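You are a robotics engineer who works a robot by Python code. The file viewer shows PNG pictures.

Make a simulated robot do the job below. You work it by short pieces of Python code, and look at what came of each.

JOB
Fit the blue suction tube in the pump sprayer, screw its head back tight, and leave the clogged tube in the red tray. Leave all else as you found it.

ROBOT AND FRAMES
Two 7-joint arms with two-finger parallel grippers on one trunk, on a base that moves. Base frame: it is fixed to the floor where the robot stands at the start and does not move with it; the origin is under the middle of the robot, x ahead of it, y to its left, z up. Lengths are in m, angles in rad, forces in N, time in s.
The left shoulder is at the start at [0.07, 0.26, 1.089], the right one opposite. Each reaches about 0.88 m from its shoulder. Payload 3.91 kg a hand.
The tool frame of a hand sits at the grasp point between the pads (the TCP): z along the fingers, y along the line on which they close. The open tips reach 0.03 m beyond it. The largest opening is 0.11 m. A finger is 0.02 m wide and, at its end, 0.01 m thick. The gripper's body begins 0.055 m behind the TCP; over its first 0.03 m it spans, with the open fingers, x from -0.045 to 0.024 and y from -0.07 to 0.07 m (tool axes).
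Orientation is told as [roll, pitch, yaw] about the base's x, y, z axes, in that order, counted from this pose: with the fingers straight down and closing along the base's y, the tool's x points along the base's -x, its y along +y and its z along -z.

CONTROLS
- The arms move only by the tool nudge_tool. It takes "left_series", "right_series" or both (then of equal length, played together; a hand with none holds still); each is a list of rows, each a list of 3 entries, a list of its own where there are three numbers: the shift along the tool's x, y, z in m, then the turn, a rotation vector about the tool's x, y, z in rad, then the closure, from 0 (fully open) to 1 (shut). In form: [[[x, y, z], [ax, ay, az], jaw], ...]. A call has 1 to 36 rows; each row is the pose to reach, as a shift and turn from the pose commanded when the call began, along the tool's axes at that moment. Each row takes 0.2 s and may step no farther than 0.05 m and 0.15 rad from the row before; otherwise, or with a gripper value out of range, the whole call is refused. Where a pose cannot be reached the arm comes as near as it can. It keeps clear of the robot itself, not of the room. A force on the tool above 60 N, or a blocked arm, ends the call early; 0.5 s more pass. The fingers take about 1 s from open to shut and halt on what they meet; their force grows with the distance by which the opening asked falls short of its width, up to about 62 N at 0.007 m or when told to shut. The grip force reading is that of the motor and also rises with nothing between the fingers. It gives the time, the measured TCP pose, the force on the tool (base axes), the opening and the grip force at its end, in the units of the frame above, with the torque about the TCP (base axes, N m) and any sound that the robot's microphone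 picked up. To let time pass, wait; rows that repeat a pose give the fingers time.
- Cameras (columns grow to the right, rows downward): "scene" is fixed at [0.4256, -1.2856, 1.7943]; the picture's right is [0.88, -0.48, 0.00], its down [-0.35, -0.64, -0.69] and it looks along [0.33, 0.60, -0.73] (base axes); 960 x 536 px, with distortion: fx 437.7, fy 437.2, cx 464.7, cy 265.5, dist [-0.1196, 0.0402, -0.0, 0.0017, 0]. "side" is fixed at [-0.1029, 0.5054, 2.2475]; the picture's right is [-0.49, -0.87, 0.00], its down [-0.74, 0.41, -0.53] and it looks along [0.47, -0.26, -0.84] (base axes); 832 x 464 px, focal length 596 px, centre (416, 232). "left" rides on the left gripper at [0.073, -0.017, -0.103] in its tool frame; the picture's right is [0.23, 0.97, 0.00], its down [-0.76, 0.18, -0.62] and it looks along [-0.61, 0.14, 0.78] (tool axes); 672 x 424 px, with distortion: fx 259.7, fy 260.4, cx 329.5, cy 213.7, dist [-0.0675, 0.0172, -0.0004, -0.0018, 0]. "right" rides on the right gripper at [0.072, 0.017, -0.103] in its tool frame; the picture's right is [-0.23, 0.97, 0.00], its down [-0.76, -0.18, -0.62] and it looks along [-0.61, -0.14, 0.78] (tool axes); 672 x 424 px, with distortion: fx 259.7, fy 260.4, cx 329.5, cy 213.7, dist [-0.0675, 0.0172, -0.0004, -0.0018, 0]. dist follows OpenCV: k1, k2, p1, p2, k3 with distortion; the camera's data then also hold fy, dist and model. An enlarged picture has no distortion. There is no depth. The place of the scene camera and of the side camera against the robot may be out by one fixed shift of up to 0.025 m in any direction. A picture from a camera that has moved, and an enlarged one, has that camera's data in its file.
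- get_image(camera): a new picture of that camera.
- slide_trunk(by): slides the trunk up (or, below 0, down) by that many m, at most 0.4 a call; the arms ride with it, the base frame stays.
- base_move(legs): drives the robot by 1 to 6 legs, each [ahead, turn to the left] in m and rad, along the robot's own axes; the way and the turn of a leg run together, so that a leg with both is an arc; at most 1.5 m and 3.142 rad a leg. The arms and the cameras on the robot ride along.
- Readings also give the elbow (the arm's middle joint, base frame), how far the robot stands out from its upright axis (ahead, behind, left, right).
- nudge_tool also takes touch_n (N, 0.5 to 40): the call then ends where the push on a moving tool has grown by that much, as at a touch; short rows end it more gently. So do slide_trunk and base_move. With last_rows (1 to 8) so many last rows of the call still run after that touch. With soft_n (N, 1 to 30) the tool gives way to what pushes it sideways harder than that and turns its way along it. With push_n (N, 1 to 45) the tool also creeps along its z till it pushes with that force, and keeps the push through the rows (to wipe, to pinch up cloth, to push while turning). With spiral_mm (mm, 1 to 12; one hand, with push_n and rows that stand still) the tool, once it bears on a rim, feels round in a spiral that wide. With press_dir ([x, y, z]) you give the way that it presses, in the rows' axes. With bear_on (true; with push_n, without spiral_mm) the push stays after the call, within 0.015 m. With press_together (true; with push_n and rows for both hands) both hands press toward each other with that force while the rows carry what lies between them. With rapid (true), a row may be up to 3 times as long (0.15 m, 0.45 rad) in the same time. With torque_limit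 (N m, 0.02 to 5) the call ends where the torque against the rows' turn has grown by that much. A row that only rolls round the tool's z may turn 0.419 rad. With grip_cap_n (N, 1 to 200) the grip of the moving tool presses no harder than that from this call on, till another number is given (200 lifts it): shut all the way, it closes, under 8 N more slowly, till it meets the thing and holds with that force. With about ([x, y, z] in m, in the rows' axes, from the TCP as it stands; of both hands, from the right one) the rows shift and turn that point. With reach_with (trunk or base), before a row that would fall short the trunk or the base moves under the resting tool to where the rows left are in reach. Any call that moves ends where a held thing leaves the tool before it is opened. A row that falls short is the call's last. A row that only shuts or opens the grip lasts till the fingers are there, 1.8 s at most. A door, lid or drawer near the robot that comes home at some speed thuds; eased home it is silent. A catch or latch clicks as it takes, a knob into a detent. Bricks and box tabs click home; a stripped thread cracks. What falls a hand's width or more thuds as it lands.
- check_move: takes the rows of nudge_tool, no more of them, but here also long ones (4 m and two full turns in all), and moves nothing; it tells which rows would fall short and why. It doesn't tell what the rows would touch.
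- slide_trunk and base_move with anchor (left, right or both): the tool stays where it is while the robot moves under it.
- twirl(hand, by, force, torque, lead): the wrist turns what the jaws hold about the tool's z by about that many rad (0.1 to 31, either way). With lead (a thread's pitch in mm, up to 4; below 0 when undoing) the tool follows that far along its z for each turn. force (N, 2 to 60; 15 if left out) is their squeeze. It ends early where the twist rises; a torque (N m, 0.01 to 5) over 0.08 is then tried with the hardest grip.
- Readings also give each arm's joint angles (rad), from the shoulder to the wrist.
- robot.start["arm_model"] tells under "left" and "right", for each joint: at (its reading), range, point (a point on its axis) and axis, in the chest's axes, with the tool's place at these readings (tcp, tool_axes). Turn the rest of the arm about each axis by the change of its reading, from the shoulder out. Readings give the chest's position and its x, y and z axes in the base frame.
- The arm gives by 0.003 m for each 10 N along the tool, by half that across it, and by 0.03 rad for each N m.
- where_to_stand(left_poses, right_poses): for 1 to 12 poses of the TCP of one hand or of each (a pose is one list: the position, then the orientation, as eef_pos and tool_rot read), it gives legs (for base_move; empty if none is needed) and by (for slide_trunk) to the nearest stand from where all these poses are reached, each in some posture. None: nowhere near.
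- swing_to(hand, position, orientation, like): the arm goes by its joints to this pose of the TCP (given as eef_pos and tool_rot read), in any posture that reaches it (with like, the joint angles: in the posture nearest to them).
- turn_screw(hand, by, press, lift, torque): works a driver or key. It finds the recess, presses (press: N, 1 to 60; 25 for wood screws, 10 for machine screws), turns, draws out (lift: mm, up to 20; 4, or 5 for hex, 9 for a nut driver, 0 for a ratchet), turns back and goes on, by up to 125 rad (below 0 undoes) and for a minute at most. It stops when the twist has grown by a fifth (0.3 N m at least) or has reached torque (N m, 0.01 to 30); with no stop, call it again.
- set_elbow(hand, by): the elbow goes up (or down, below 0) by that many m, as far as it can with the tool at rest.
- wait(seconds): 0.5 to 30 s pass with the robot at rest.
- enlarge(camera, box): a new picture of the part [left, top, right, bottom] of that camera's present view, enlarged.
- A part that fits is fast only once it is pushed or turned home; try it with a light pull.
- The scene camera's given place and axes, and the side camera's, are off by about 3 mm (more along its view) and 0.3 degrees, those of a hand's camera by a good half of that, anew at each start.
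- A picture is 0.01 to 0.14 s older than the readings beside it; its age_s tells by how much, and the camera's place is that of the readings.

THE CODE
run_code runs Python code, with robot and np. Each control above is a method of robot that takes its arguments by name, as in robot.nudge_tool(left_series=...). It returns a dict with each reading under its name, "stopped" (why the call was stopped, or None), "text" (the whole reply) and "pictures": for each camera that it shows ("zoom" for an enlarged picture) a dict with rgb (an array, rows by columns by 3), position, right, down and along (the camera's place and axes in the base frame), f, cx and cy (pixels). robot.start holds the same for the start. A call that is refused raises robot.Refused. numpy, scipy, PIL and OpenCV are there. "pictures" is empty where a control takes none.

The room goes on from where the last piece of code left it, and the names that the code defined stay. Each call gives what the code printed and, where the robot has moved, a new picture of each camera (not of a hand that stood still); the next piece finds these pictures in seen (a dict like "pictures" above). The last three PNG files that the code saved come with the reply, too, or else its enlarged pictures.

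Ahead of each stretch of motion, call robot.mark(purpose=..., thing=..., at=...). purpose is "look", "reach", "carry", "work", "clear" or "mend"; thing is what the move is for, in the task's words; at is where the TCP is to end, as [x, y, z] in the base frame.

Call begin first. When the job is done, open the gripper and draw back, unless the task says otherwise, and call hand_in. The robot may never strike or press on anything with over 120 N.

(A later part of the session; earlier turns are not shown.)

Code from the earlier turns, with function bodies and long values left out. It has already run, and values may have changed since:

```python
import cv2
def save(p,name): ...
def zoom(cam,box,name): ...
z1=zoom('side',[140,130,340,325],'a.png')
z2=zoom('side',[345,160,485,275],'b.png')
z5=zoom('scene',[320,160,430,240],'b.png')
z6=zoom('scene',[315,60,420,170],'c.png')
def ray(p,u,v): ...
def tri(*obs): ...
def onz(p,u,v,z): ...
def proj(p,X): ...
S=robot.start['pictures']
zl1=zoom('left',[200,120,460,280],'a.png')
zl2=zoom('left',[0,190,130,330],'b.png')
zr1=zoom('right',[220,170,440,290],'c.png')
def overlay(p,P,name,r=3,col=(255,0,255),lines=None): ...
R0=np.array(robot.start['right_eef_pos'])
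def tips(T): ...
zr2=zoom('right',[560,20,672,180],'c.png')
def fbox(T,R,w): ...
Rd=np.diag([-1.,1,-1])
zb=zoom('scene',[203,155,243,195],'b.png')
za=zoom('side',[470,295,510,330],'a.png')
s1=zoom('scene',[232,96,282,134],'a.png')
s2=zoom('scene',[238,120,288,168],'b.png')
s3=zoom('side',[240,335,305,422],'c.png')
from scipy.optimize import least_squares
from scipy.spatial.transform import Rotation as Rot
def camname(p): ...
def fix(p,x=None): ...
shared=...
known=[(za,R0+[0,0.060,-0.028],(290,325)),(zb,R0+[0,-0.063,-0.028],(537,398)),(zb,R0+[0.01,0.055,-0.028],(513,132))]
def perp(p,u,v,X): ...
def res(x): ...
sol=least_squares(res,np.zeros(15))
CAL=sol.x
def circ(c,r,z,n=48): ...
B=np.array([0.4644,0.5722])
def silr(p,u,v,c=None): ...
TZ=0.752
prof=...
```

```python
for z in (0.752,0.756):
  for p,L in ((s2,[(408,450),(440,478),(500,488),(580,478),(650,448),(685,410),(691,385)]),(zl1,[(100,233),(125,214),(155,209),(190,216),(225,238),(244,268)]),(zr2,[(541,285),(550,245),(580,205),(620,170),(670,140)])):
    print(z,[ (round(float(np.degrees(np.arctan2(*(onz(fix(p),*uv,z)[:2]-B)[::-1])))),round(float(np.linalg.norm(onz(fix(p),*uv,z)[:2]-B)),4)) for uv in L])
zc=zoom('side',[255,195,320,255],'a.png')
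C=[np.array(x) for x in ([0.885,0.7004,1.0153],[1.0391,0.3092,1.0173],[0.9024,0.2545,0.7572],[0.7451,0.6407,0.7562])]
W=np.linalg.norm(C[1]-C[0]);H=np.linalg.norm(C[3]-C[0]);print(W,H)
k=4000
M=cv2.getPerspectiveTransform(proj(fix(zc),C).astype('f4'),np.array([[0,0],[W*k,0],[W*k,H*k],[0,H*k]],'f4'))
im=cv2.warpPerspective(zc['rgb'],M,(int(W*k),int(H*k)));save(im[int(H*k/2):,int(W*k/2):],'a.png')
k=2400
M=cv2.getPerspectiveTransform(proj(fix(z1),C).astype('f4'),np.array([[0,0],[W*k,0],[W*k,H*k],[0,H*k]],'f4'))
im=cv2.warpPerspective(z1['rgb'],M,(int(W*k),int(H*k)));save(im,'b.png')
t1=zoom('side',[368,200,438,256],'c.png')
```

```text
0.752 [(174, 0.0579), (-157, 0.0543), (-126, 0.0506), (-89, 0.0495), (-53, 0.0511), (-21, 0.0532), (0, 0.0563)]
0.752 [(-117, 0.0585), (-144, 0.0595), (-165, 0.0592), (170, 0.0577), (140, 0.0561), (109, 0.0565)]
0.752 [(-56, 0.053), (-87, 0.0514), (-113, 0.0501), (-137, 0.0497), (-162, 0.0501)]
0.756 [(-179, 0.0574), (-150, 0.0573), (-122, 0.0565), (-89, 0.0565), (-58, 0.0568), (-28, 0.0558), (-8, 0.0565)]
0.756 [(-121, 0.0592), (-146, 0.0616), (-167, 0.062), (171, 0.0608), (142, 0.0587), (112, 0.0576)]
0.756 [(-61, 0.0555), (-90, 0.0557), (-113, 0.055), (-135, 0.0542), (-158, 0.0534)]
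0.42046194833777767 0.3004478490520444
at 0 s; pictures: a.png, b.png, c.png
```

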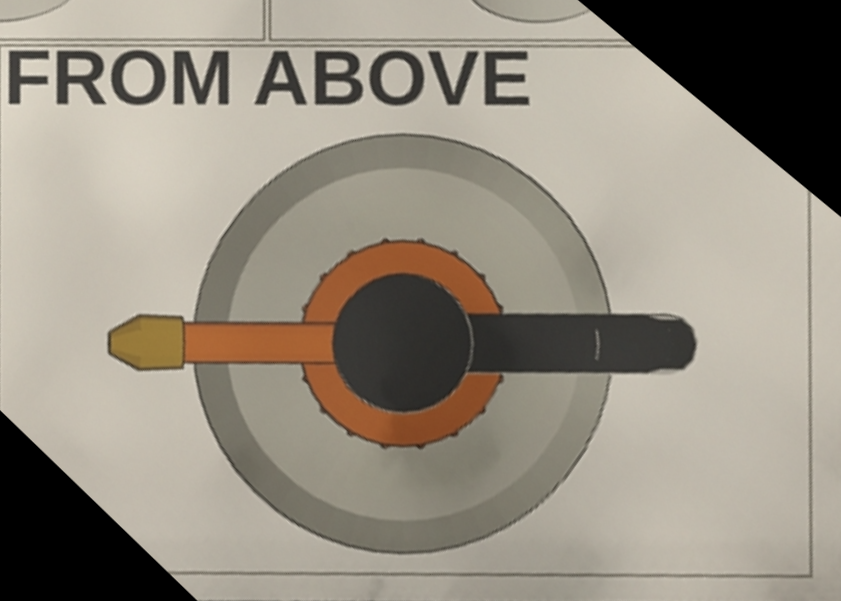

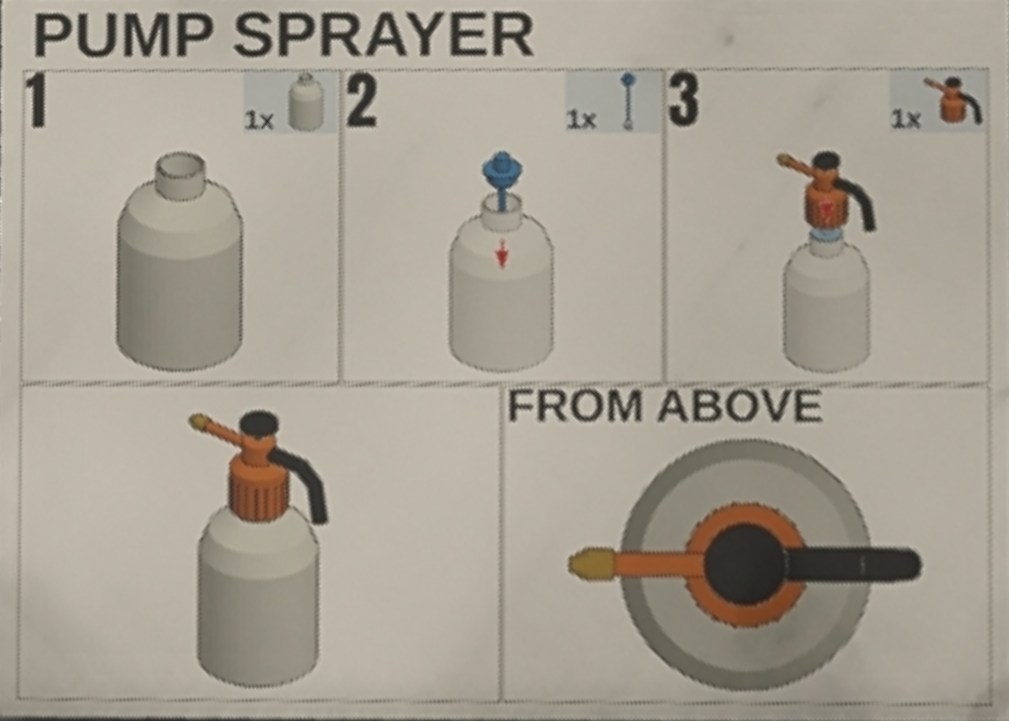

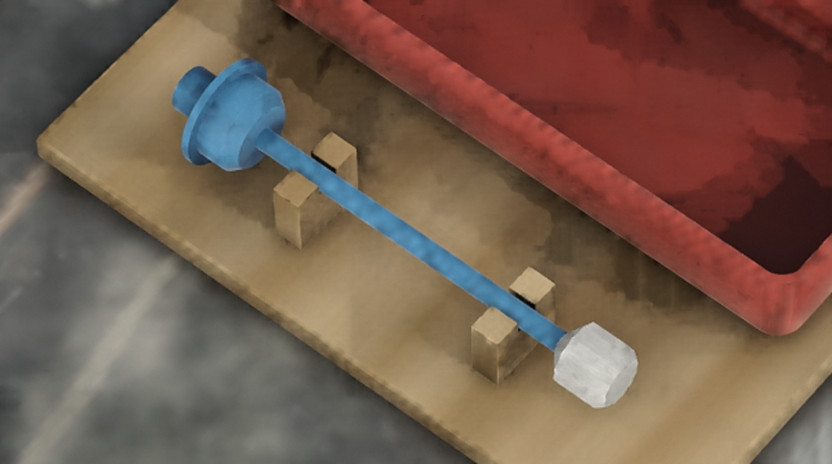

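```python
TZ=0.756
t2=zoom('scene',[338,170,392,208],'a.png')
t3=zoom('scene',[366,170,392,188],'b.png')
t4=zoom('side',[370,203,398,226],'c.png')
for nm,a,b in (('tray far-left',(287,123),(627,119)),('tray far-right',(380,35),(759,188)),('tray near-right',(638,198),(444,402)),('tray near-left',(545,296),(306,322))):
    print(nm,*tri((fix(z2),*a),(fix(z5),*b)))
print('edge',[onz(fix(z2),*uv,TZ) for uv in((524,460),(826,120))],onz(fix(S['side']),335,400,TZ),onz(zl1,604,108,TZ),onz(zl1,70,166,TZ))
print('wall',[onz(S['left'],*uv,0) for uv in((615,0),(537,195))])
print('legs',onz(S['left'],356,88,0),onz(S['right'],293,156,0),onz(fix(S['scene']),418,362,0))
print('shelf behind',[onz(fix(S['scene']),*uv,0) for uv in((76,428),(5,300))])
```

```text
tray far-left [0.8811 0.0709 0.8048] [0.0001, 0.0001]
tray far-right [ 0.9203 -0.029   0.8053] [0.0007, 0.0007]
tray near-right [ 0.697  -0.1198  0.8059] [0.0011, 0.0011]
tray near-left [ 0.6565 -0.018   0.8048] [0.0006, 0.0006]
edge [array([0.5729, 0.0471, 0.756 ]), array([ 0.714, -0.306,  0.756])] [0.3957 0.4634 0.756 ] [0.263  0.8229 0.756 ] [0.3819 0.5013 0.756 ]
wall [array([-0.161 ,  1.5776,  0.    ]), array([0.6079, 1.8939, 0.    ])]
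legs [0.3384 0.7781 0.    ] [ 0.7551 -0.2321  0.    ] [ 0.7567 -0.2444  0.    ]
shelf behind [array([-0.7526,  0.1624,  0.    ]), array([-1.1985,  1.237 ,  0.    ])]
at 0 s; pictures: a.png, b.png, c.png
```

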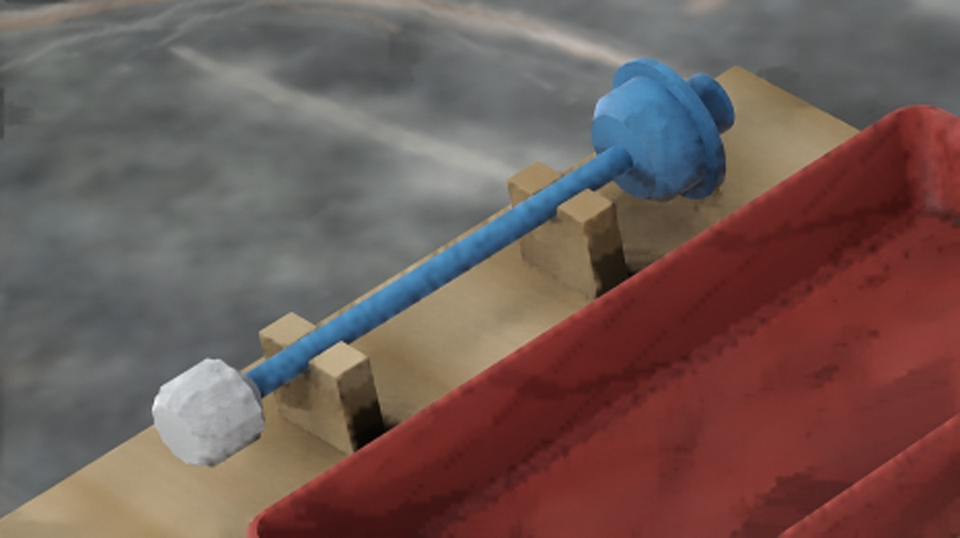

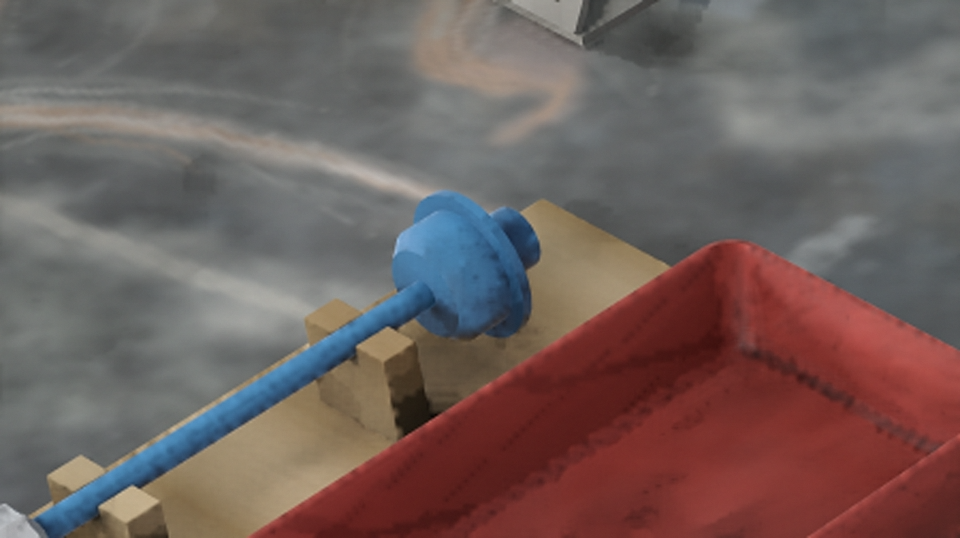

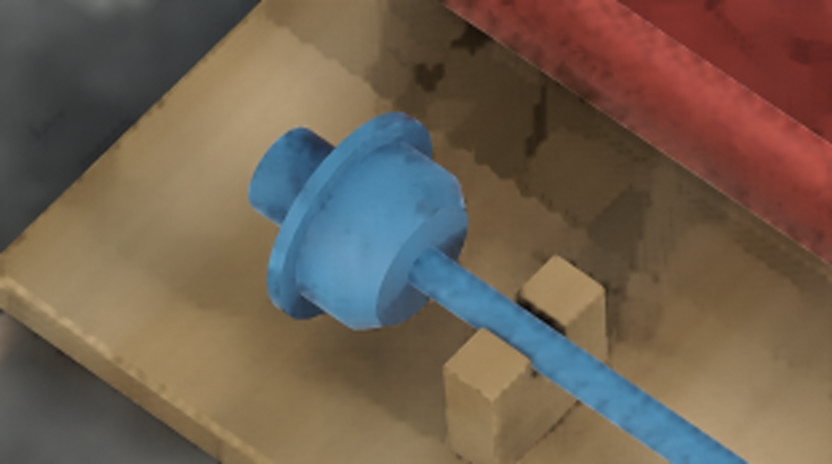

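```python
Pb,e=tri((fix(t4),423,268),(fix(t2),621,156));print(Pb,e)
Pf,e=tri((fix(t1),595,365),(fix(t2),208,412));print(Pf,e)
ua=(Pb-Pf)/np.linalg.norm(Pb-Pf);print(ua,np.arctan2(ua[1],ua[0]),np.linalg.norm(Pb-Pf))
def ring(c,ax,r,n=40):
    ax=ax/np.linalg.norm(ax);e1=np.cross(ax,[0.3,0.1,1]);e1/=np.linalg.norm(e1);e2=np.cross(ax,e1)
    t=np.linspace(0,2*np.pi,n)[:,None];return c+r*(np.cos(t)*e1+np.sin(t)*e2)
tprof=[(0,0.012),(0.007,0.0165),(0.018,0.0165),(0.018,0.021),(0.021,0.021),(0.039,0.008),(-0.139,0.012),(-0.156,0.012),(-0.161,0.008)]
for p,n in((t2,'a.png'),(t4,'b.png'),(t1,'c.png')): overlay(fix(p),None,n,lines=[ring(Pb+ua*s,ua,r) for s,r in tprof])
AM=robot.start['arm_model']
def fk(h,q,allp=False):
    m=AM[h];R=np.eye(3);t=np.zeros(3);P=[];Ax=[]
    for i in range(7):
        p=R@np.array(m['point'][i])+t;a=R@np.array(m['axis'][i]);a/=np.linalg.norm(a)
        P.append(p);Ax.append(a)
        Ri=Rot.from_rotvec(a*(q[i]-m['at'][i])).as_matrix()
        R=Ri@R;t=Ri@(t-p)+p
    T=R@np.array(m['tcp'])+t;RR=R@np.array(m['tool_axes']).T
    return (T,RR,np.array(P),np.array(Ax)) if allp else (T,RR)
def ik(h,T,R,q0,n=80,mid=0.0):
    q=np.array(q0,float);lim=np.array(AM[h]['range']);c=lim.mean(1);w=(lim[:,1]-lim[:,0])/2
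    for i in range(n):
        t,r,P,A=fk(h,q,True)
        e=np.r_[T-t,0.3*Rot.from_matrix(R@r.T).as_rotvec()]
        J=np.vstack([np.cross(A,t-P).T,0.3*A.T])
        Ji=J.T@np.linalg.inv(J@J.T+1e-4*np.eye(6))
        g=-((q-c)/w)**5/w
        dq=Ji@e+(np.eye(7)-Ji@J)@g*(mid if i<n-5 else 0)
        dq*=min(1,0.3/(np.abs(dq).max()+1e-9))
        q=np.clip(q+dq,lim[:,0],lim[:,1])
        if np.abs(dq).max()<1e-4:break
    return q,np.linalg.norm(e),np.min(np.minimum(q-lim[:,0],lim[:,1]-q))
def Rz(a): return Rot.from_euler('z',a).as_matrix()
def Ry(a): return Rot.from_euler('y',a).as_matrix()
def rpy2R(r): return Rot.from_euler('xyz',r).as_matrix()@Rd
def R2rpy(R): return Rot.from_matrix(R@Rd.T).as_euler('xyz')
def Rdown(yaw): return Rz(yaw)@Rd
def Rside(phi,pitch=0):  # fingers along heading phi, pitched down by pitch, camera on top / far side
    return Rz(phi)@Ry(pitch)@np.array([[0,0,1],[0,-1,0],[1,0,0.]])
print(np.linalg.det(Rside(0)),fk('left',robot.start['left_joint angles']))
```

```text
[0.8037 0.1075 0.7911] [0.0001, 0.0001]
[0.6647 0.0513 0.7914] [0.0003, 0.0003]
[ 0.927   0.375  -0.0021] 0.38437312862074885 0.14990023301975788
1.0 (array([ 0.1949,  0.6348, -0.0665]), array([[-1.    ,  0.    ,  0.0002],
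       [ 0.    ,  1.    , -0.0012],
       [-0.0002, -0.0012, -1.    ]]))
at 0 s; pictures: a.png, b.png, c.png
```

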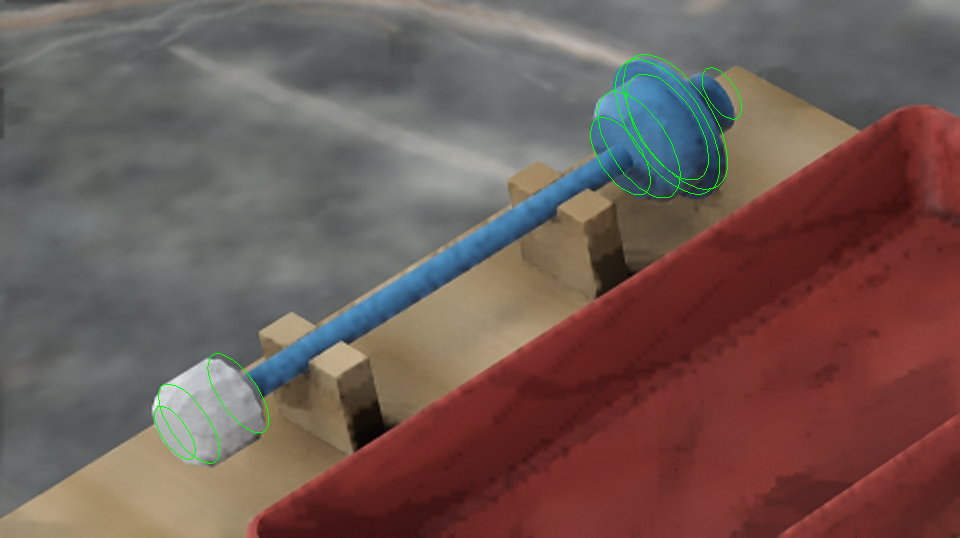

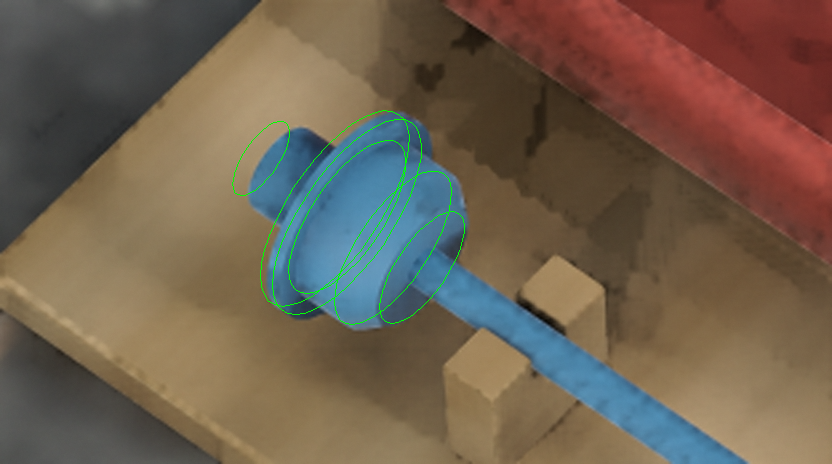

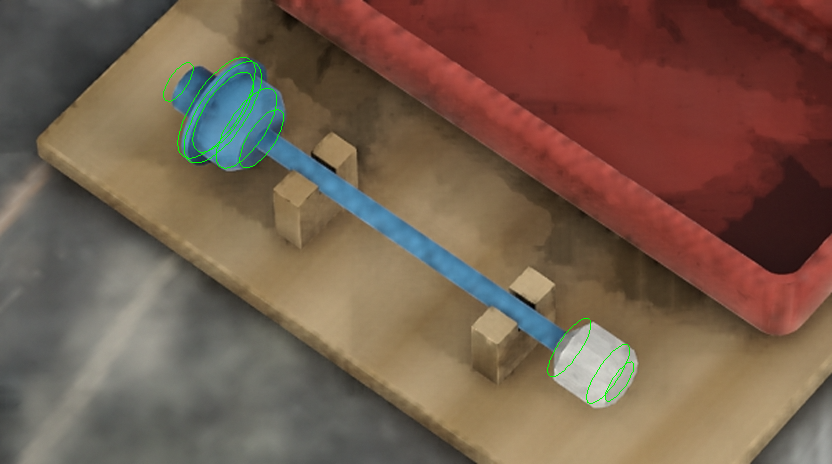

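```python
ua=np.array([np.cos(.384),np.sin(.384),0]);ub=np.array([-ua[1],ua[0],0]);uz=np.array([0,0,1.])
def B3(z): return np.array([B[0],B[1],z])
def dirv(phi): return np.array([np.cos(phi),np.sin(phi),0])
trayC=np.array([0.7887,-0.0240,0.767])
def rposes(phi): return [(B3(0.896)-0.10*dirv(phi),Rside(phi,-0.1)),(B3(0.896)-0.012*dirv(phi),Rside(phi,-0.1)),(B3(0.96)-0.012*dirv(phi),Rside(phi)),(B3(1.17)-0.012*dirv(phi),Rside(phi)),
   (trayC+0.09*ua+0.04*uz,Rside(.384,np.pi/2)),(Pb+0.03*ua+0.012*uz,Rside(.384,np.pi/2))]
def tochest(T,R,st):
    x,y,th,z=st;return Rz(-th)@(T-[x,y,z]),Rz(-th)@R
qr=np.array([1.2,0.5,-0.5,1.5,0,0,0]);ql=np.array(robot.start['left_joint angles']);ql[6]=0
for a,b,th,z in [(0.12,0.1,0.384,1.089),(0.15,0.15,0.384,1.089),(0.15,0.15,0.384,1.2),(0.15,0.05,0.7,1.089),(0.15,0.05,0.7,1.2),(0.18,0.0,0.77,1.2),(0.15,0.0,0.77,1.3),(0.2,0.1,0.6,1.3)]:
    xy=a*ua+b*ub;st=(xy[0],xy[1],th,z)
    q,e,m=ik('left',*tochest(B3(0.972),Rdown(th+np.pi),st),ql,mid=0.1)
    print((a,b,th,z),'L',round(e,3),round(m,2),q.round(2))
    for phi in (0.9,1.2,1.5):
        out=[];q=qr
        for T,R in rposes(phi):
            q,e,m=ik('right',*tochest(T,R,st),q,mid=0.1);out.append((round(e,3),round(m,2)))
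        print('   ',phi,[(float(x),float(y)) for x,y in out])
def P6(T,R): return [float(x) for x in np.r_[T,R2rpy(R)]]
print(robot.where_to_stand(left_poses=[P6(B3(0.972),Rdown(-0.88)),P6(B3(1.08),Rdown(2.26))],right_poses=[P6(*p) for p in rposes(1.2)])['text'])
```

```text
(0.12, 0.1, 0.384, 1.089) L 0.001 0.0 [ 2.39 -0.4   2.5   1.83  0.88  0.59  0.29]
    0.9 [(0.039, 0.0), (0.0, 0.09), (0.0, 0.08), (0.0, 0.11), (0.0, 0.18), (0.0, 0.06)]
    1.2 [(0.0, 0.2), (0.0, 0.28), (0.0, 0.3), (0.0, 0.26), (0.006, 0.0), (0.0, 0.21)]
    1.5 [(0.0, 0.61), (0.0, 0.4), (0.0, 0.41), (0.0, 0.39), (0.006, 0.0), (0.0, 0.21)]
(0.15, 0.15, 0.384, 1.089) L 0.05 0.0 [ 2.49 -0.4   2.57  1.96  0.84  0.55  0.33]
    0.9 [(0.113, 0.0), (0.005, 0.0), (0.024, 0.0), (0.0, 0.2), (0.0, 0.01), (0.035, 0.0)]
    1.2 [(0.0, 0.02), (0.0, 0.37), (0.0, 0.4), (0.0, 0.28), (0.0, 0.2), (0.0, 0.27)]
    1.5 [(0.0, 0.49), (0.0, 0.53), (0.0, 0.54), (0.0, 0.51), (0.0, 0.19), (0.0, 0.27)]
(0.15, 0.15, 0.384, 1.2) L 0.064 0.0 [ 2.24 -0.4   2.57  1.98  0.75  0.29  0.3 ]
    0.9 [(0.017, 0.0), (0.0, 0.18), (0.0, 0.02), (0.0, 0.22), (0.0, 0.35), (0.0, 0.29)]
    1.2 [(0.0, 0.16), (0.0, 0.4), (0.0, 0.42), (0.0, 0.41), (0.0, 0.06), (0.0, 0.35)]
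    1.5 [(0.0, 0.5), (0.0, 0.5), (0.0, 0.54), (0.0, 0.53), (0.0, 0.06), (0.0, 0.35)]
(0.15, 0.05, 0.7, 1.089) L 0.073 0.0 [ 2.35 -0.4   2.57  1.59  0.98  0.65  0.68]
    0.9 [(0.15, 0.0), (0.028, 0.0), (0.085, 0.0), (0.0, 0.27), (0.121, 0.0), (0.111, 0.0)]
    1.2 [(0.052, 0.0), (0.0, 0.2), (0.0, 0.22), (0.0, 0.34), (0.121, 0.0), (0.111, 0.0)]
    1.5 [(0.0, 0.33), (0.0, 0.56), (0.0, 0.62), (0.0, 0.58), (0.0, 0.18), (0.0, 0.26)]
(0.15, 0.05, 0.7, 1.2) L 0.098 0.0 [ 2.16 -0.4   2.57  1.64  0.82  0.44  0.59]
    0.9 [(0.032, 0.0), (0.0, 0.1), (0.011, 0.0), (0.0, 0.27), (0.008, 0.0), (0.012, 0.0)]
    1.2 [(0.0, 0.02), (0.0, 0.33), (0.0, 0.28), (0.0, 0.44), (0.008, 0.0), (0.012, 0.0)]
    1.5 [(0.0, 0.36), (0.0, 0.55), (0.0, 0.6), (0.0, 0.55), (0.0, 0.3), (0.0, 0.33)]
(0.18, 0.0, 0.77, 1.2) L 0.08 0.0 [ 2.15 -0.4   2.57  1.66  0.81  0.44  0.55]
    0.9 [(0.031, 0.0), (0.0, 0.07), (0.011, 0.0), (0.0, 0.21), (0.042, 0.0), (0.033, 0.0)]
    1.2 [(0.004, 0.0), (0.0, 0.29), (0.0, 0.2), (0.0, 0.35), (0.042, 0.0), (0.033, 0.0)]
    1.5 [(0.0, 0.28), (0.0, 0.47), (0.0, 0.52), (0.0, 0.54), (0.0, 0.24), (0.0, 0.32)]
(0.15, 0.0, 0.77, 1.3) L 0.069 0.0 [ 1.89 -0.4   2.57  1.43  0.73  0.39  0.62]
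    0.9 [(0.0, 0.06), (0.074, 0.0), (0.0, 0.09), (0.0, 0.17), (0.0, 0.27), (0.0, 0.27)]
    1.2 [(0.0, 0.27), (0.0, 0.21), (0.0, 0.33), (0.0, 0.34), (0.0, 0.27), (0.0, 0.27)]
    1.5 [(0.0, 0.48), (0.0, 0.37), (0.0, 0.49), (0.0, 0.57), (0.0, 0.44), (0.0, 0.4)]
(0.2, 0.1, 0.6, 1.3) L 0.135 0.0 [ 2.02 -0.4   2.57  1.93  0.67  0.1   0.44]
    0.9 [(0.001, 0.0), (0.0, 0.16), (0.002, 0.0), (0.191, 0.0), (0.0, 0.32), (0.0, 0.25)]
    1.2 [(0.0, 0.12), (0.0, 0.36), (0.0, 0.24), (0.032, 0.0), (0.0, 0.32), (0.0, 0.25)]
    1.5 [(0.0, 0.35), (0.0, 0.5), (0.0, 0.51), (0.0, 0.46), (0.0, 0.54), (0.0, 0.43)]
code13:20: UserWarning: Gimbal lock detected. Setting third angle to zero since it is not possible to uniquely determine all angles.
  print(robot.where_to_stand(left_poses=[P6(B3(0.972),Rdown(-0.88)),P6(B3(1.08),Rdown(2.26))],right_poses=[P6(*p) for p in rposes(1.2)])['text'])
legs: [[0.0, 0.464], [0.1677, 0.0], [0.0, 0.059]]
by: 0.0
at 0 s; pictures: scene, side
```

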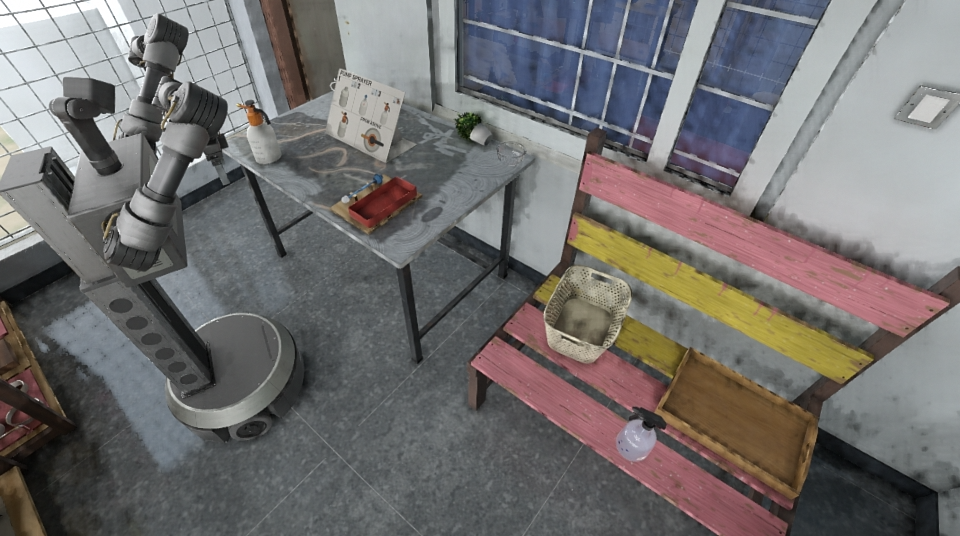

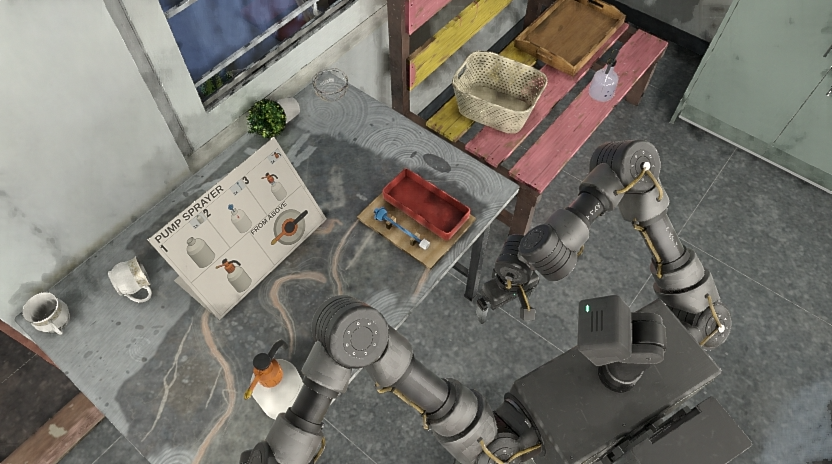

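```python
import warnings;warnings.filterwarnings('ignore')
def rod(a,t):
    K=np.array([[0,-a[2],a[1]],[a[2],0,-a[0]],[-a[1],a[0],0]]);return np.eye(3)+np.sin(t)*K+(1-np.cos(t))*K@K
AMn={h:{k:np.array(v,float) for k,v in AM[h].items()} for h in AM}
def fk(h,q,allp=False):
    m=AMn[h];R=np.eye(3);t=np.zeros(3);P=[];Ax=[]
    for i in range(7):
        p=R@m['point'][i]+t;a=R@m['axis'][i];a=a/np.sqrt(a@a)
        P.append(p);Ax.append(a);Ri=rod(a,q[i]-m['at'][i]);R=Ri@R;t=Ri@(t-p)+p
    T=R@m['tcp']+t;RR=R@m['tool_axes'].T
    return (T,RR,np.array(P),np.array(Ax)) if allp else (T,RR)
def ik(h,T,R,q0,n=12,mid=0.01):
    q=np.array(q0,float);lim=AMn[h]['range'];c=lim.mean(1);w=(lim[:,1]-lim[:,0])/2
    for i in range(n):
        t,r,P,A=fk(h,q,True)
        e=np.r_[T-t,0.3*Rot.from_matrix(R@r.T).as_rotvec()]
        J=np.vstack([np.cross(A,t-P).T,0.3*A.T])
        dq=J.T@np.linalg.solve(J@J.T+1e-5*np.eye(6),e)
        if i<n-3:
            nv=np.linalg.svd(J)[2][-1]
            g=1/(q-lim[:,0]+.05)**3-1/(lim[:,1]-q+.05)**3
            dq=dq+nv*np.clip(mid*(nv@g),-.02,.02)
        dq*=min(1,0.3/(np.abs(dq).max()+1e-9));q=np.clip(q+dq,lim[:,0],lim[:,1])
    return q,float(np.linalg.norm(e)),float(np.min(np.minimum(q-lim[:,0],lim[:,1]-q)))
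def interp(A,Bp,s):
    return A[0]+(Bp[0]-A[0])*s,Rot.from_rotvec(Rot.from_matrix(Bp[1]@A[1].T).as_rotvec()*s).as_matrix()@A[1]
def track(h,q,poses,st,n=8,show=True):
    cur=fk(h,q);out=[]
    for p in poses:
        g=tochest(*p,st);mm=9;ee=0
        for s in np.linspace(0,1,n+1)[1:]:
            q,e,m=ik(h,*interp(cur,g,s),q);mm=min(mm,m);ee=max(ee,e)
        cur=g;el=Rz(st[2])@fk(h,q,True)[2][3]+[st[0],st[1],st[3]]
        if show: print('   ',h,'err %.3f marg %.2f'%(ee,mm),q.round(2),'elbow',el.round(2))
    return q
for a,b,th,z in [(0.16,0.0,0.45,1.089),(0.16,0.0,0.45,1.2),(0.17,-0.03,0.45,1.2),(0.17,0.08,0.384,1.2)]:
    xy=a*ua+b*ub;st=(xy[0],xy[1],th,z);print(a,b,th,z)
    track('left',robot.start['left_joint angles'],[(B3(1.08),Rdown(-2)),(B3(1.08),Rdown(-4.02)),(B3(.972),Rdown(-4.02))],st)
    track('right',robot.start['right_joint angles'],rposes(1.3),st)
```

```text
0.16 0.0 0.45 1.089
    left err 0.000 marg 0.12 [ 2.56 -0.28  2.37  1.75  0.97  0.84  0.92] elbow [0.33 0.35 1.39]
    left err 0.000 marg 0.12 [ 2.56 -0.28  2.37  1.75  0.97  0.84 -1.1 ] elbow [0.33 0.35 1.39]
    left err 0.000 marg 0.10 [ 2.39 -0.3   2.42  1.89  0.82  0.58 -1.24] elbow [0.38 0.36 1.34]
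    right err 0.000 marg 0.26 [ 0.87 -0.14 -1.78  1.7   0.91 -0.65 -2.66] elbow [0.54 0.05 0.85]
    right err 0.000 marg 0.12 [ 0.91 -0.28 -1.66  1.33  0.66 -0.53 -2.42] elbow [0.52 0.1  0.87]
    right err 0.000 marg 0.12 [ 1.16 -0.27 -1.67  1.49  0.49 -0.83 -2.18] elbow [0.56 0.11 0.94]
    right err 0.000 marg 0.14 [ 1.81 -0.26 -1.47  1.55 -0.36 -0.93 -1.19] elbow [0.58 0.12 1.18]
    right err 0.000 marg 0.22 [ 1.79  0.51 -2.21  1.18 -1.14  0.38 -0.81] elbow [ 0.7  -0.14  1.15]
    right err 0.000 marg 0.33 [ 1.78  0.3  -2.19  1.17 -1.12  0.39 -0.6 ] elbow [ 0.69 -0.06  1.15]
0.16 0.0 0.45 1.2
    left err 0.000 marg 0.11 [ 2.39 -0.29  2.42  1.9   0.81  0.57  0.78] elbow [0.38 0.36 1.45]
    left err 0.000 marg 0.10 [ 2.38 -0.3   2.41  1.89  0.83  0.57 -1.24] elbow [0.38 0.36 1.45]
    left err 0.000 marg 0.10 [ 2.15 -0.3   2.43  1.91  0.78  0.32 -1.26] elbow [0.43 0.38 1.38]
    right err 0.000 marg 0.27 [ 0.66 -0.13 -1.77  1.43  0.85 -0.34 -2.6 ] elbow [0.49 0.02 0.9 ]
    right err 0.000 marg 0.07 [ 0.67 -0.33 -1.6   1.02  0.65 -0.16 -2.48] elbow [0.45 0.09 0.93]
    right err 0.000 marg 0.08 [ 0.86 -0.28 -1.66  1.29  0.59 -0.53 -2.39] elbow [0.51 0.09 0.97]
    right err 0.000 marg 0.13 [ 1.47 -0.26 -1.6   1.58  0.15 -0.98 -1.75] elbow [0.59 0.12 1.16]
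    right err 0.000 marg 0.02 [ 1.44  0.5  -1.84  0.92 -1.24  0.11 -1.05] elbow [ 0.7  -0.13  1.15]
    right err 0.000 marg 0.30 [ 1.53  0.26 -2.12  0.97 -1.07  0.26 -0.71] elbow [ 0.69 -0.05  1.17]
0.17 -0.03 0.45 1.2
    left err 0.000 marg 0.15 [ 2.37 -0.26  2.35  1.9   0.83  0.57  0.71] elbow [0.4  0.35 1.45]
    left err 0.000 marg 0.15 [ 2.37 -0.26  2.35  1.9   0.83  0.57 -1.31] elbow [0.4  0.35 1.45]
    left err 0.000 marg 0.14 [ 2.13 -0.25  2.37  1.92  0.81  0.31 -1.33] elbow [0.44 0.38 1.38]
    right err 0.000 marg 0.19 [ 0.62 -0.21 -1.74  1.34  0.82 -0.31 -2.61] elbow [0.49 0.02 0.9 ]
    right err 0.025 marg 0.00 [ 0.64 -0.4  -1.57  0.88  0.63 -0.11 -2.49] elbow [0.45 0.08 0.93]
    right err 0.015 marg 0.00 [ 0.85 -0.37 -1.67  1.17  0.59 -0.51 -2.38] elbow [0.5  0.09 0.97]
    right err 0.000 marg 0.04 [ 1.48 -0.34 -1.62  1.48  0.14 -0.97 -1.71] elbow [0.59 0.12 1.17]
    right err 0.009 marg 0.00 [ 1.45  0.49 -1.86  1.03 -1.22  0.08 -0.93] elbow [ 0.72 -0.15  1.15]
    right err 0.000 marg 0.31 [ 1.53  0.23 -2.11  1.02 -1.07  0.24 -0.64] elbow [ 0.71 -0.06  1.17]
0.17 0.08 0.384 1.2
    left err 0.000 marg 0.02 [ 2.48 -0.38  2.53  2.04  0.76  0.53  0.86] elbow [0.36 0.38 1.47]
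    left err 0.000 marg 0.01 [ 2.48 -0.39  2.52  2.04  0.77  0.52 -1.15] elbow [0.36 0.38 1.47]
    left err 0.000 marg 0.01 [ 2.23 -0.39  2.54  2.06  0.72  0.26 -1.17] elbow [0.42 0.4  1.4 ]
    right err 0.000 marg 0.30 [ 0.65  0.04 -1.79  1.66  0.83 -0.32 -2.67] elbow [0.49 0.02 0.89]
    right err 0.000 marg 0.25 [ 0.69 -0.15 -1.7   1.32  0.69 -0.25 -2.5 ] elbow [0.47 0.09 0.91]
    right err 0.000 marg 0.26 [ 0.86 -0.12 -1.7   1.56  0.62 -0.58 -2.45] elbow [0.52 0.1  0.95]
    right err 0.000 marg 0.27 [ 1.39 -0.13 -1.55  1.83  0.19 -1.03 -1.88] elbow [0.6  0.13 1.14]
    right err 0.000 marg 0.26 [ 1.51  0.47 -2.12  0.82 -1.09  0.34 -1.11] elbow [ 0.67 -0.08  1.16]
    right err 0.000 marg 0.39 [ 1.52  0.31 -2.12  0.93 -1.07  0.28 -0.86] elbow [ 0.66 -0.02  1.17]
at 0 s; pictures: none, as the robot has not moved
```

```python
for a,b,th,z in [(0.15,0.22,0.384,1.15),(0.15,0.15,0.6,1.15),(0.17,0.1,0.75,1.15),(0.12,0.28,0.384,1.089)]:
    xy=a*ua+b*ub;st=(xy[0],xy[1],th,z);print(a,b,th,z)
    for ph in (-0.6,-0.2):
        track('left',robot.start['left_joint angles'],[(B3(0.896)-0.13*dirv(ph),Rside(ph,-0.1)),(B3(0.896)-0.012*dirv(ph),Rside(ph,-0.1))],st,n=16)
    H=B3(0.81)+0.03*ua-0.25*ub
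    track('right',robot.start['right_joint angles'],[(B3(1.08),Rdown(-2)),(B3(1.08),Rdown(-4.02)),(B3(.972),Rdown(-4.02)),(H,Rdown(-2.5))]+rposes(1.5)[2:],st)
```

```text
0.15 0.22 0.384 1.15
    left err 0.253 marg 0.00 [ 2.97  2.09  2.57  2.11 -0.    0.43  3.  ] elbow [-0.1   0.82  0.95]
    left err 0.255 marg 0.00 [ 2.97  2.47  2.57  2.11 -0.36  0.21  3.  ] elbow [-0.09  0.72  0.84]
    left err 0.187 marg 0.00 [ 2.96  2.2   2.33  2.38  0.52 -0.05  3.  ] elbow [-0.11  0.79  0.91]
    left err 0.186 marg 0.00 [ 2.97  2.57  2.57  2.2   0.   -0.17  3.  ] elbow [-0.08  0.69  0.82]
    right err 0.027 marg 0.00 [ 2.27 -0.4  -2.08  1.06 -1.13  0.93 -0.77] elbow [0.4  0.31 1.36]
    right err 0.026 marg 0.00 [ 2.32 -0.4  -2.16  1.13 -0.94  0.99  1.39] elbow [0.4  0.3  1.37]
    right err 0.022 marg 0.00 [ 1.93 -0.4  -1.86  1.06 -1.35  0.5   1.17] elbow [0.45 0.33 1.26]
    right err 0.000 marg 0.08 [ 1.72  0.19 -2.12  1.63 -1.05  0.11 -0.4 ] elbow [0.58 0.14 1.19]
    right err 0.000 marg 0.43 [ 1.    0.33 -1.57  1.94  0.26 -0.42 -2.2 ] elbow [0.54 0.08 0.95]
    right err 0.000 marg 0.41 [ 1.45  0.31 -1.32  2.1  -0.25 -0.66 -1.56] elbow [0.59 0.1  1.11]
    right err 0.087 marg 0.00 [ 1.5   0.41 -2.57  0.32 -0.75  1.06 -1.12] elbow [0.6  0.05 1.1 ]
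    right err 0.057 marg 0.00 [ 1.56  0.39 -2.24  0.62 -1.14  0.53 -1.23] elbow [0.6  0.07 1.13]
0.15 0.15 0.6 1.15
    left err 0.272 marg 0.00 [ 2.97  2.26  2.57  2.   -0.43  0.6   3.  ] elbow [-0.18  0.67  0.9 ]
    left err 0.316 marg 0.00 [ 2.97  2.57  2.57  2.04 -0.66  0.32  3.  ] elbow [-0.14  0.59  0.82]
    left err 0.219 marg 0.00 [2.97 2.3  2.57 2.21 0.01 0.09 3.  ] elbow [-0.18  0.66  0.89]
    left err 0.265 marg 0.00 [ 2.97  2.57  2.57  2.1  -0.33  0.    3.  ] elbow [-0.14  0.59  0.82]
    right err 0.000 marg 0.03 [ 2.25 -0.37 -2.15  1.09 -1.09  0.94 -0.61] elbow [0.42 0.31 1.35]
    right err 0.000 marg 0.03 [ 2.26 -0.37 -2.17  1.1  -1.06  0.95  1.43] elbow [0.42 0.31 1.36]
    right err 0.000 marg 0.04 [ 1.97 -0.33 -1.99  1.12 -1.23  0.58  1.38] elbow [0.47 0.33 1.27]
    right err 0.000 marg 0.16 [ 1.73  0.31 -2.12  1.77 -1.05  0.05 -0.17] elbow [0.64 0.15 1.19]
    right err 0.000 marg 0.36 [ 0.99  0.36 -1.61  1.98  0.47 -0.58 -2.3 ] elbow [0.6  0.1  0.95]
    right err 0.000 marg 0.36 [ 1.47  0.36 -1.33  2.15 -0.26 -0.87 -1.52] elbow [0.65 0.14 1.12]
    right err 0.000 marg 0.16 [ 1.65  0.9  -2.17  0.97 -1.14  0.33 -1.23] elbow [ 0.66 -0.07  1.15]
    right err 0.000 marg 0.33 [ 1.67  0.79 -2.15  1.2  -1.12  0.24 -0.91] elbow [ 0.66 -0.03  1.16]
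0.17 0.1 0.75 1.15
    left err 0.309 marg 0.00 [ 2.97  2.34  2.57  1.98 -0.64  0.65  3.  ] elbow [-0.2   0.57  0.87]
    left err 0.349 marg 0.00 [ 2.97  2.57  2.57  2.01 -0.81  0.4   3.  ] elbow [-0.16  0.51  0.82]
    left err 0.236 marg 0.00 [ 2.97  2.34  2.57  2.13 -0.22  0.24  3.  ] elbow [-0.2   0.57  0.87]
    left err 0.301 marg 0.00 [ 2.97  2.57  2.57  2.06 -0.5   0.11  3.  ] elbow [-0.16  0.51  0.82]
    right err 0.000 marg 0.10 [ 2.25 -0.3  -2.14  1.15 -1.11  0.9  -0.48] elbow [0.46 0.31 1.36]
    right err 0.000 marg 0.10 [ 2.25 -0.3  -2.14  1.15 -1.11  0.9   1.53] elbow [0.46 0.31 1.36]
    right err 0.000 marg 0.11 [ 2.   -0.27 -2.04  1.22 -1.15  0.59  1.57] elbow [0.5  0.33 1.29]
    right err 0.000 marg 0.23 [ 1.73  0.37 -2.13  1.91 -1.05 -0.01  0.03] elbow [0.69 0.18 1.19]
    right err 0.000 marg 0.29 [ 1.01  0.36 -1.71  2.02  0.74 -0.71 -2.45] elbow [0.64 0.15 0.95]
    right err 0.000 marg 0.31 [ 1.52  0.38 -1.37  2.2  -0.29 -1.06 -1.44] elbow [0.69 0.18 1.14]
    right err 0.000 marg 0.01 [ 1.74  1.2  -2.15  1.37 -1.17  0.14 -1.03] elbow [ 0.7  -0.13  1.16]
    right err 0.000 marg 0.30 [ 1.72  1.03 -2.14  1.53 -1.13  0.09 -0.71] elbow [ 0.72 -0.07  1.17]
0.12 0.28 0.384 1.089
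    left err 0.270 marg 0.00 [ 2.97  2.18  2.57  2.27 -0.14  0.19  3.  ] elbow [-0.15  0.85  0.86]
    left err 0.311 marg 0.00 [ 2.97  2.57  2.57  2.24 -0.48 -0.02  3.  ] elbow [-0.13  0.74  0.76]
    left err 0.382 marg 0.00 [1.45 0.76 2.57 2.51 1.47 0.28 3.  ] elbow [0.11 0.92 1.03]
    left err 0.525 marg 0.00 [1.69 0.5  2.57 2.25 1.47 0.07 3.  ] elbow [0.2  0.88 1.1 ]
    right err 0.000 marg 0.05 [ 2.4  -0.35 -2.24  1.1  -1.01  1.11 -0.82] elbow [0.34 0.32 1.33]
    right err 0.000 marg 0.05 [ 2.43 -0.35 -2.29  1.15 -0.86  1.13  1.31] elbow [0.34 0.32 1.34]
    right err 0.000 marg 0.06 [ 2.15 -0.28 -2.05  1.22 -1.14  0.73  1.22] elbow [0.4  0.33 1.27]
    right err 0.000 marg 0.20 [ 1.86  0.31 -2.15  1.63 -1.07  0.24 -0.52] elbow [0.53 0.14 1.18]
    right err 0.000 marg 0.38 [ 1.14  0.49 -1.48  2.03  0.1  -0.39 -2.  ] elbow [0.52 0.07 0.94]
    right err 0.000 marg 0.40 [ 1.59  0.47 -1.25  2.08 -0.37 -0.46 -1.37] elbow [0.55 0.09 1.11]
    right err 0.221 marg 0.00 [ 1.63  0.56 -2.57  0.33 -0.01  1.32 -0.54] elbow [0.55 0.04 1.08]
    right err 0.219 marg 0.00 [ 1.63  0.31 -2.57  0.38 -0.78  1.13 -1.02] elbow [0.55 0.13 1.09]
at 0 s; pictures: none, as the robot has not moved
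```

```python
rng=np.random.default_rng(0)
def sols(h,pose,st,N=14):
    lim=AMn[h]['range'];out=[]
    for i in range(N):
        q,e,m=ik(h,*tochest(*pose,st),lim[:,0]+(lim[:,1]-lim[:,0])*rng.uniform(.1,.9,7),n=90,mid=0.03)
        if e<1e-3 and not any(np.abs(q-o[0]).max()<0.4 for o in out): out.append((q,m))
    for q,m in out: print('    marg %.2f'%m,q.round(2),'elbow',(Rz(st[2])@fk(h,q,True)[2][3]+[st[0],st[1],st[3]]).round(2))
    return out
for a,b,th,z in [(0.19,0.12,0.65,1.15),(0.16,0.0,0.45,1.15)]:
    xy=a*ua+b*ub;st=(xy[0],xy[1],th,z);print(a,b,th,z)
    for ph in (-1.0,-0.5,0):
        print(' up',ph);sols('left',(B3(0.896)-0.012*dirv(ph),Rside(ph,0)),st)
        print(' down',ph);sols('left',(B3(0.896)-0.012*dirv(ph),Rside(ph,0)@Rz(np.pi)),st)
    print(' top');sols('left',(B3(0.972),Rdown(-0.88)),st)
```

```text
0.19 0.12 0.65 1.15
 up -1.0
    marg 0.66 [ 0.82  0.77 -1.09  1.62 -0.53  0.78 -2.34] elbow [0.06 0.76 0.96]
    marg 0.87 [ 1.05  0.82 -1.55  1.64 -0.08  0.82 -2.13] elbow [0.07 0.78 1.01]
 down -1.0
    marg 0.88 [ 0.88  0.79 -1.22  1.63 -0.4   0.8   0.86] elbow [0.06 0.77 0.98]
 up -0.5
    marg 0.53 [ 0.56  0.87 -1.03  1.98 -0.09  0.18 -2.25] elbow [-0.01  0.74  0.93]
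    marg 0.53 [ 0.85  0.93 -1.5   1.98  0.22  0.18 -2.17] elbow [0.01 0.77 0.99]
 down -0.5
    marg 0.53 [ 0.58  0.88 -1.07  1.98 -0.07  0.18  0.9 ] elbow [-0.01  0.74  0.94]
    marg 0.54 [ 0.3   0.68 -0.53  1.97 -0.51  0.16  0.79] elbow [-0.02  0.68  0.87]
 up 0
    marg 0.32 [ 0.43  0.77 -1.2   2.2   0.48 -0.38 -2.58] elbow [-0.01  0.7   0.89]
 down 0
    marg 0.31 [ 0.21  0.66 -0.83  2.2   0.2  -0.37  0.53] elbow [-0.03  0.65  0.85]
    marg 0.32 [-0.06  0.13 -0.04  2.2  -0.65 -0.39  0.43] elbow [0.01 0.47 0.77]
    marg 0.32 [ 0.46  0.78 -1.25  2.2   0.52 -0.38  0.57] elbow [-0.01  0.71  0.89]
 top
    marg 0.43 [ 2.11  0.2  -2.11  1.84 -1.03  0.41  1.64] elbow [0.26 0.67 1.33]
0.16 0.0 0.45 1.15
 up -1.0
    marg 0.86 [ 0.93  1.15 -1.46  1.48  0.04  1.14 -2.07] elbow [0.09 0.69 1.04]
    marg 0.35 [ 1.29  1.06 -2.21  1.39  0.91  1.07 -1.56] elbow [0.14 0.69 1.08]
 down -1.0
    marg 0.89 [ 0.71  1.1  -0.98  1.45 -0.51  1.12  0.75] elbow [0.08 0.68 1.01]
 up -0.5
    marg 0.68 [-0.    1.01 -0.2   1.84 -0.37  0.51 -2.27] elbow [-0.01  0.62  0.94]
    marg 0.68 [ 0.67  1.29 -1.38  1.84  0.4   0.51 -2.01] elbow [0.02 0.68 1.05]
    marg 0.67 [ 0.23  1.22 -0.74  1.84  0.1   0.53 -2.11] elbow [-0.    0.66  1.01]
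 down -0.5
    marg 0.67 [ 0.    1.02 -0.22  1.84 -0.34  0.52  0.88] elbow [-0.01  0.63  0.95]
    marg 0.67 [ 0.52  1.28 -1.18  1.84  0.32  0.52  1.1 ] elbow [0.01 0.68 1.04]
    marg 0.67 [ 0.16  1.19 -0.62  1.85  0.02  0.53  1.  ] elbow [-0.01  0.66  1.  ]
 up 0
    marg 0.38 [-0.22  0.58  0.17  2.13 -0.41 -0.09 -2.43] elbow [-0.03  0.5   0.84]
    marg 0.39 [ 0.61  1.25 -1.54  2.12  0.81 -0.12 -2.24] elbow [0.02 0.68 1.03]
    marg 0.38 [-0.17  1.   -0.36  2.13  0.21 -0.09 -2.34] elbow [-0.04  0.6   0.93]
    marg 0.38 [ 0.11  1.18 -0.86  2.13  0.54 -0.1  -2.28] elbow [-0.02  0.65  0.99]
 down 0
    marg 0.38 [-0.24  0.74 -0.    2.13 -0.18 -0.09  0.74] elbow [-0.05  0.54  0.87]
    marg 0.39 [ 0.37  1.24 -1.23  2.12  0.7  -0.11  0.88] elbow [0.01 0.67 1.01]
    marg 0.38 [-0.    1.14 -0.69  2.13  0.45 -0.1   0.84] elbow [-0.03  0.64  0.97]
 top
    marg 0.30 [ 2.17  0.68 -2.25  1.89 -1.17  0.35  1.36] elbow [0.24 0.64 1.31]
    marg 0.10 [ 2.26 -0.3   2.42  1.92  0.8   0.43  1.88] elbow [0.41 0.37 1.37]
    marg 0.11 [-0.98  2.45  0.92  1.88 -1.19  0.34  1.36] elbow [0.24 0.64 1.3 ]
at 0 s; pictures: none, as the robot has not moved
```

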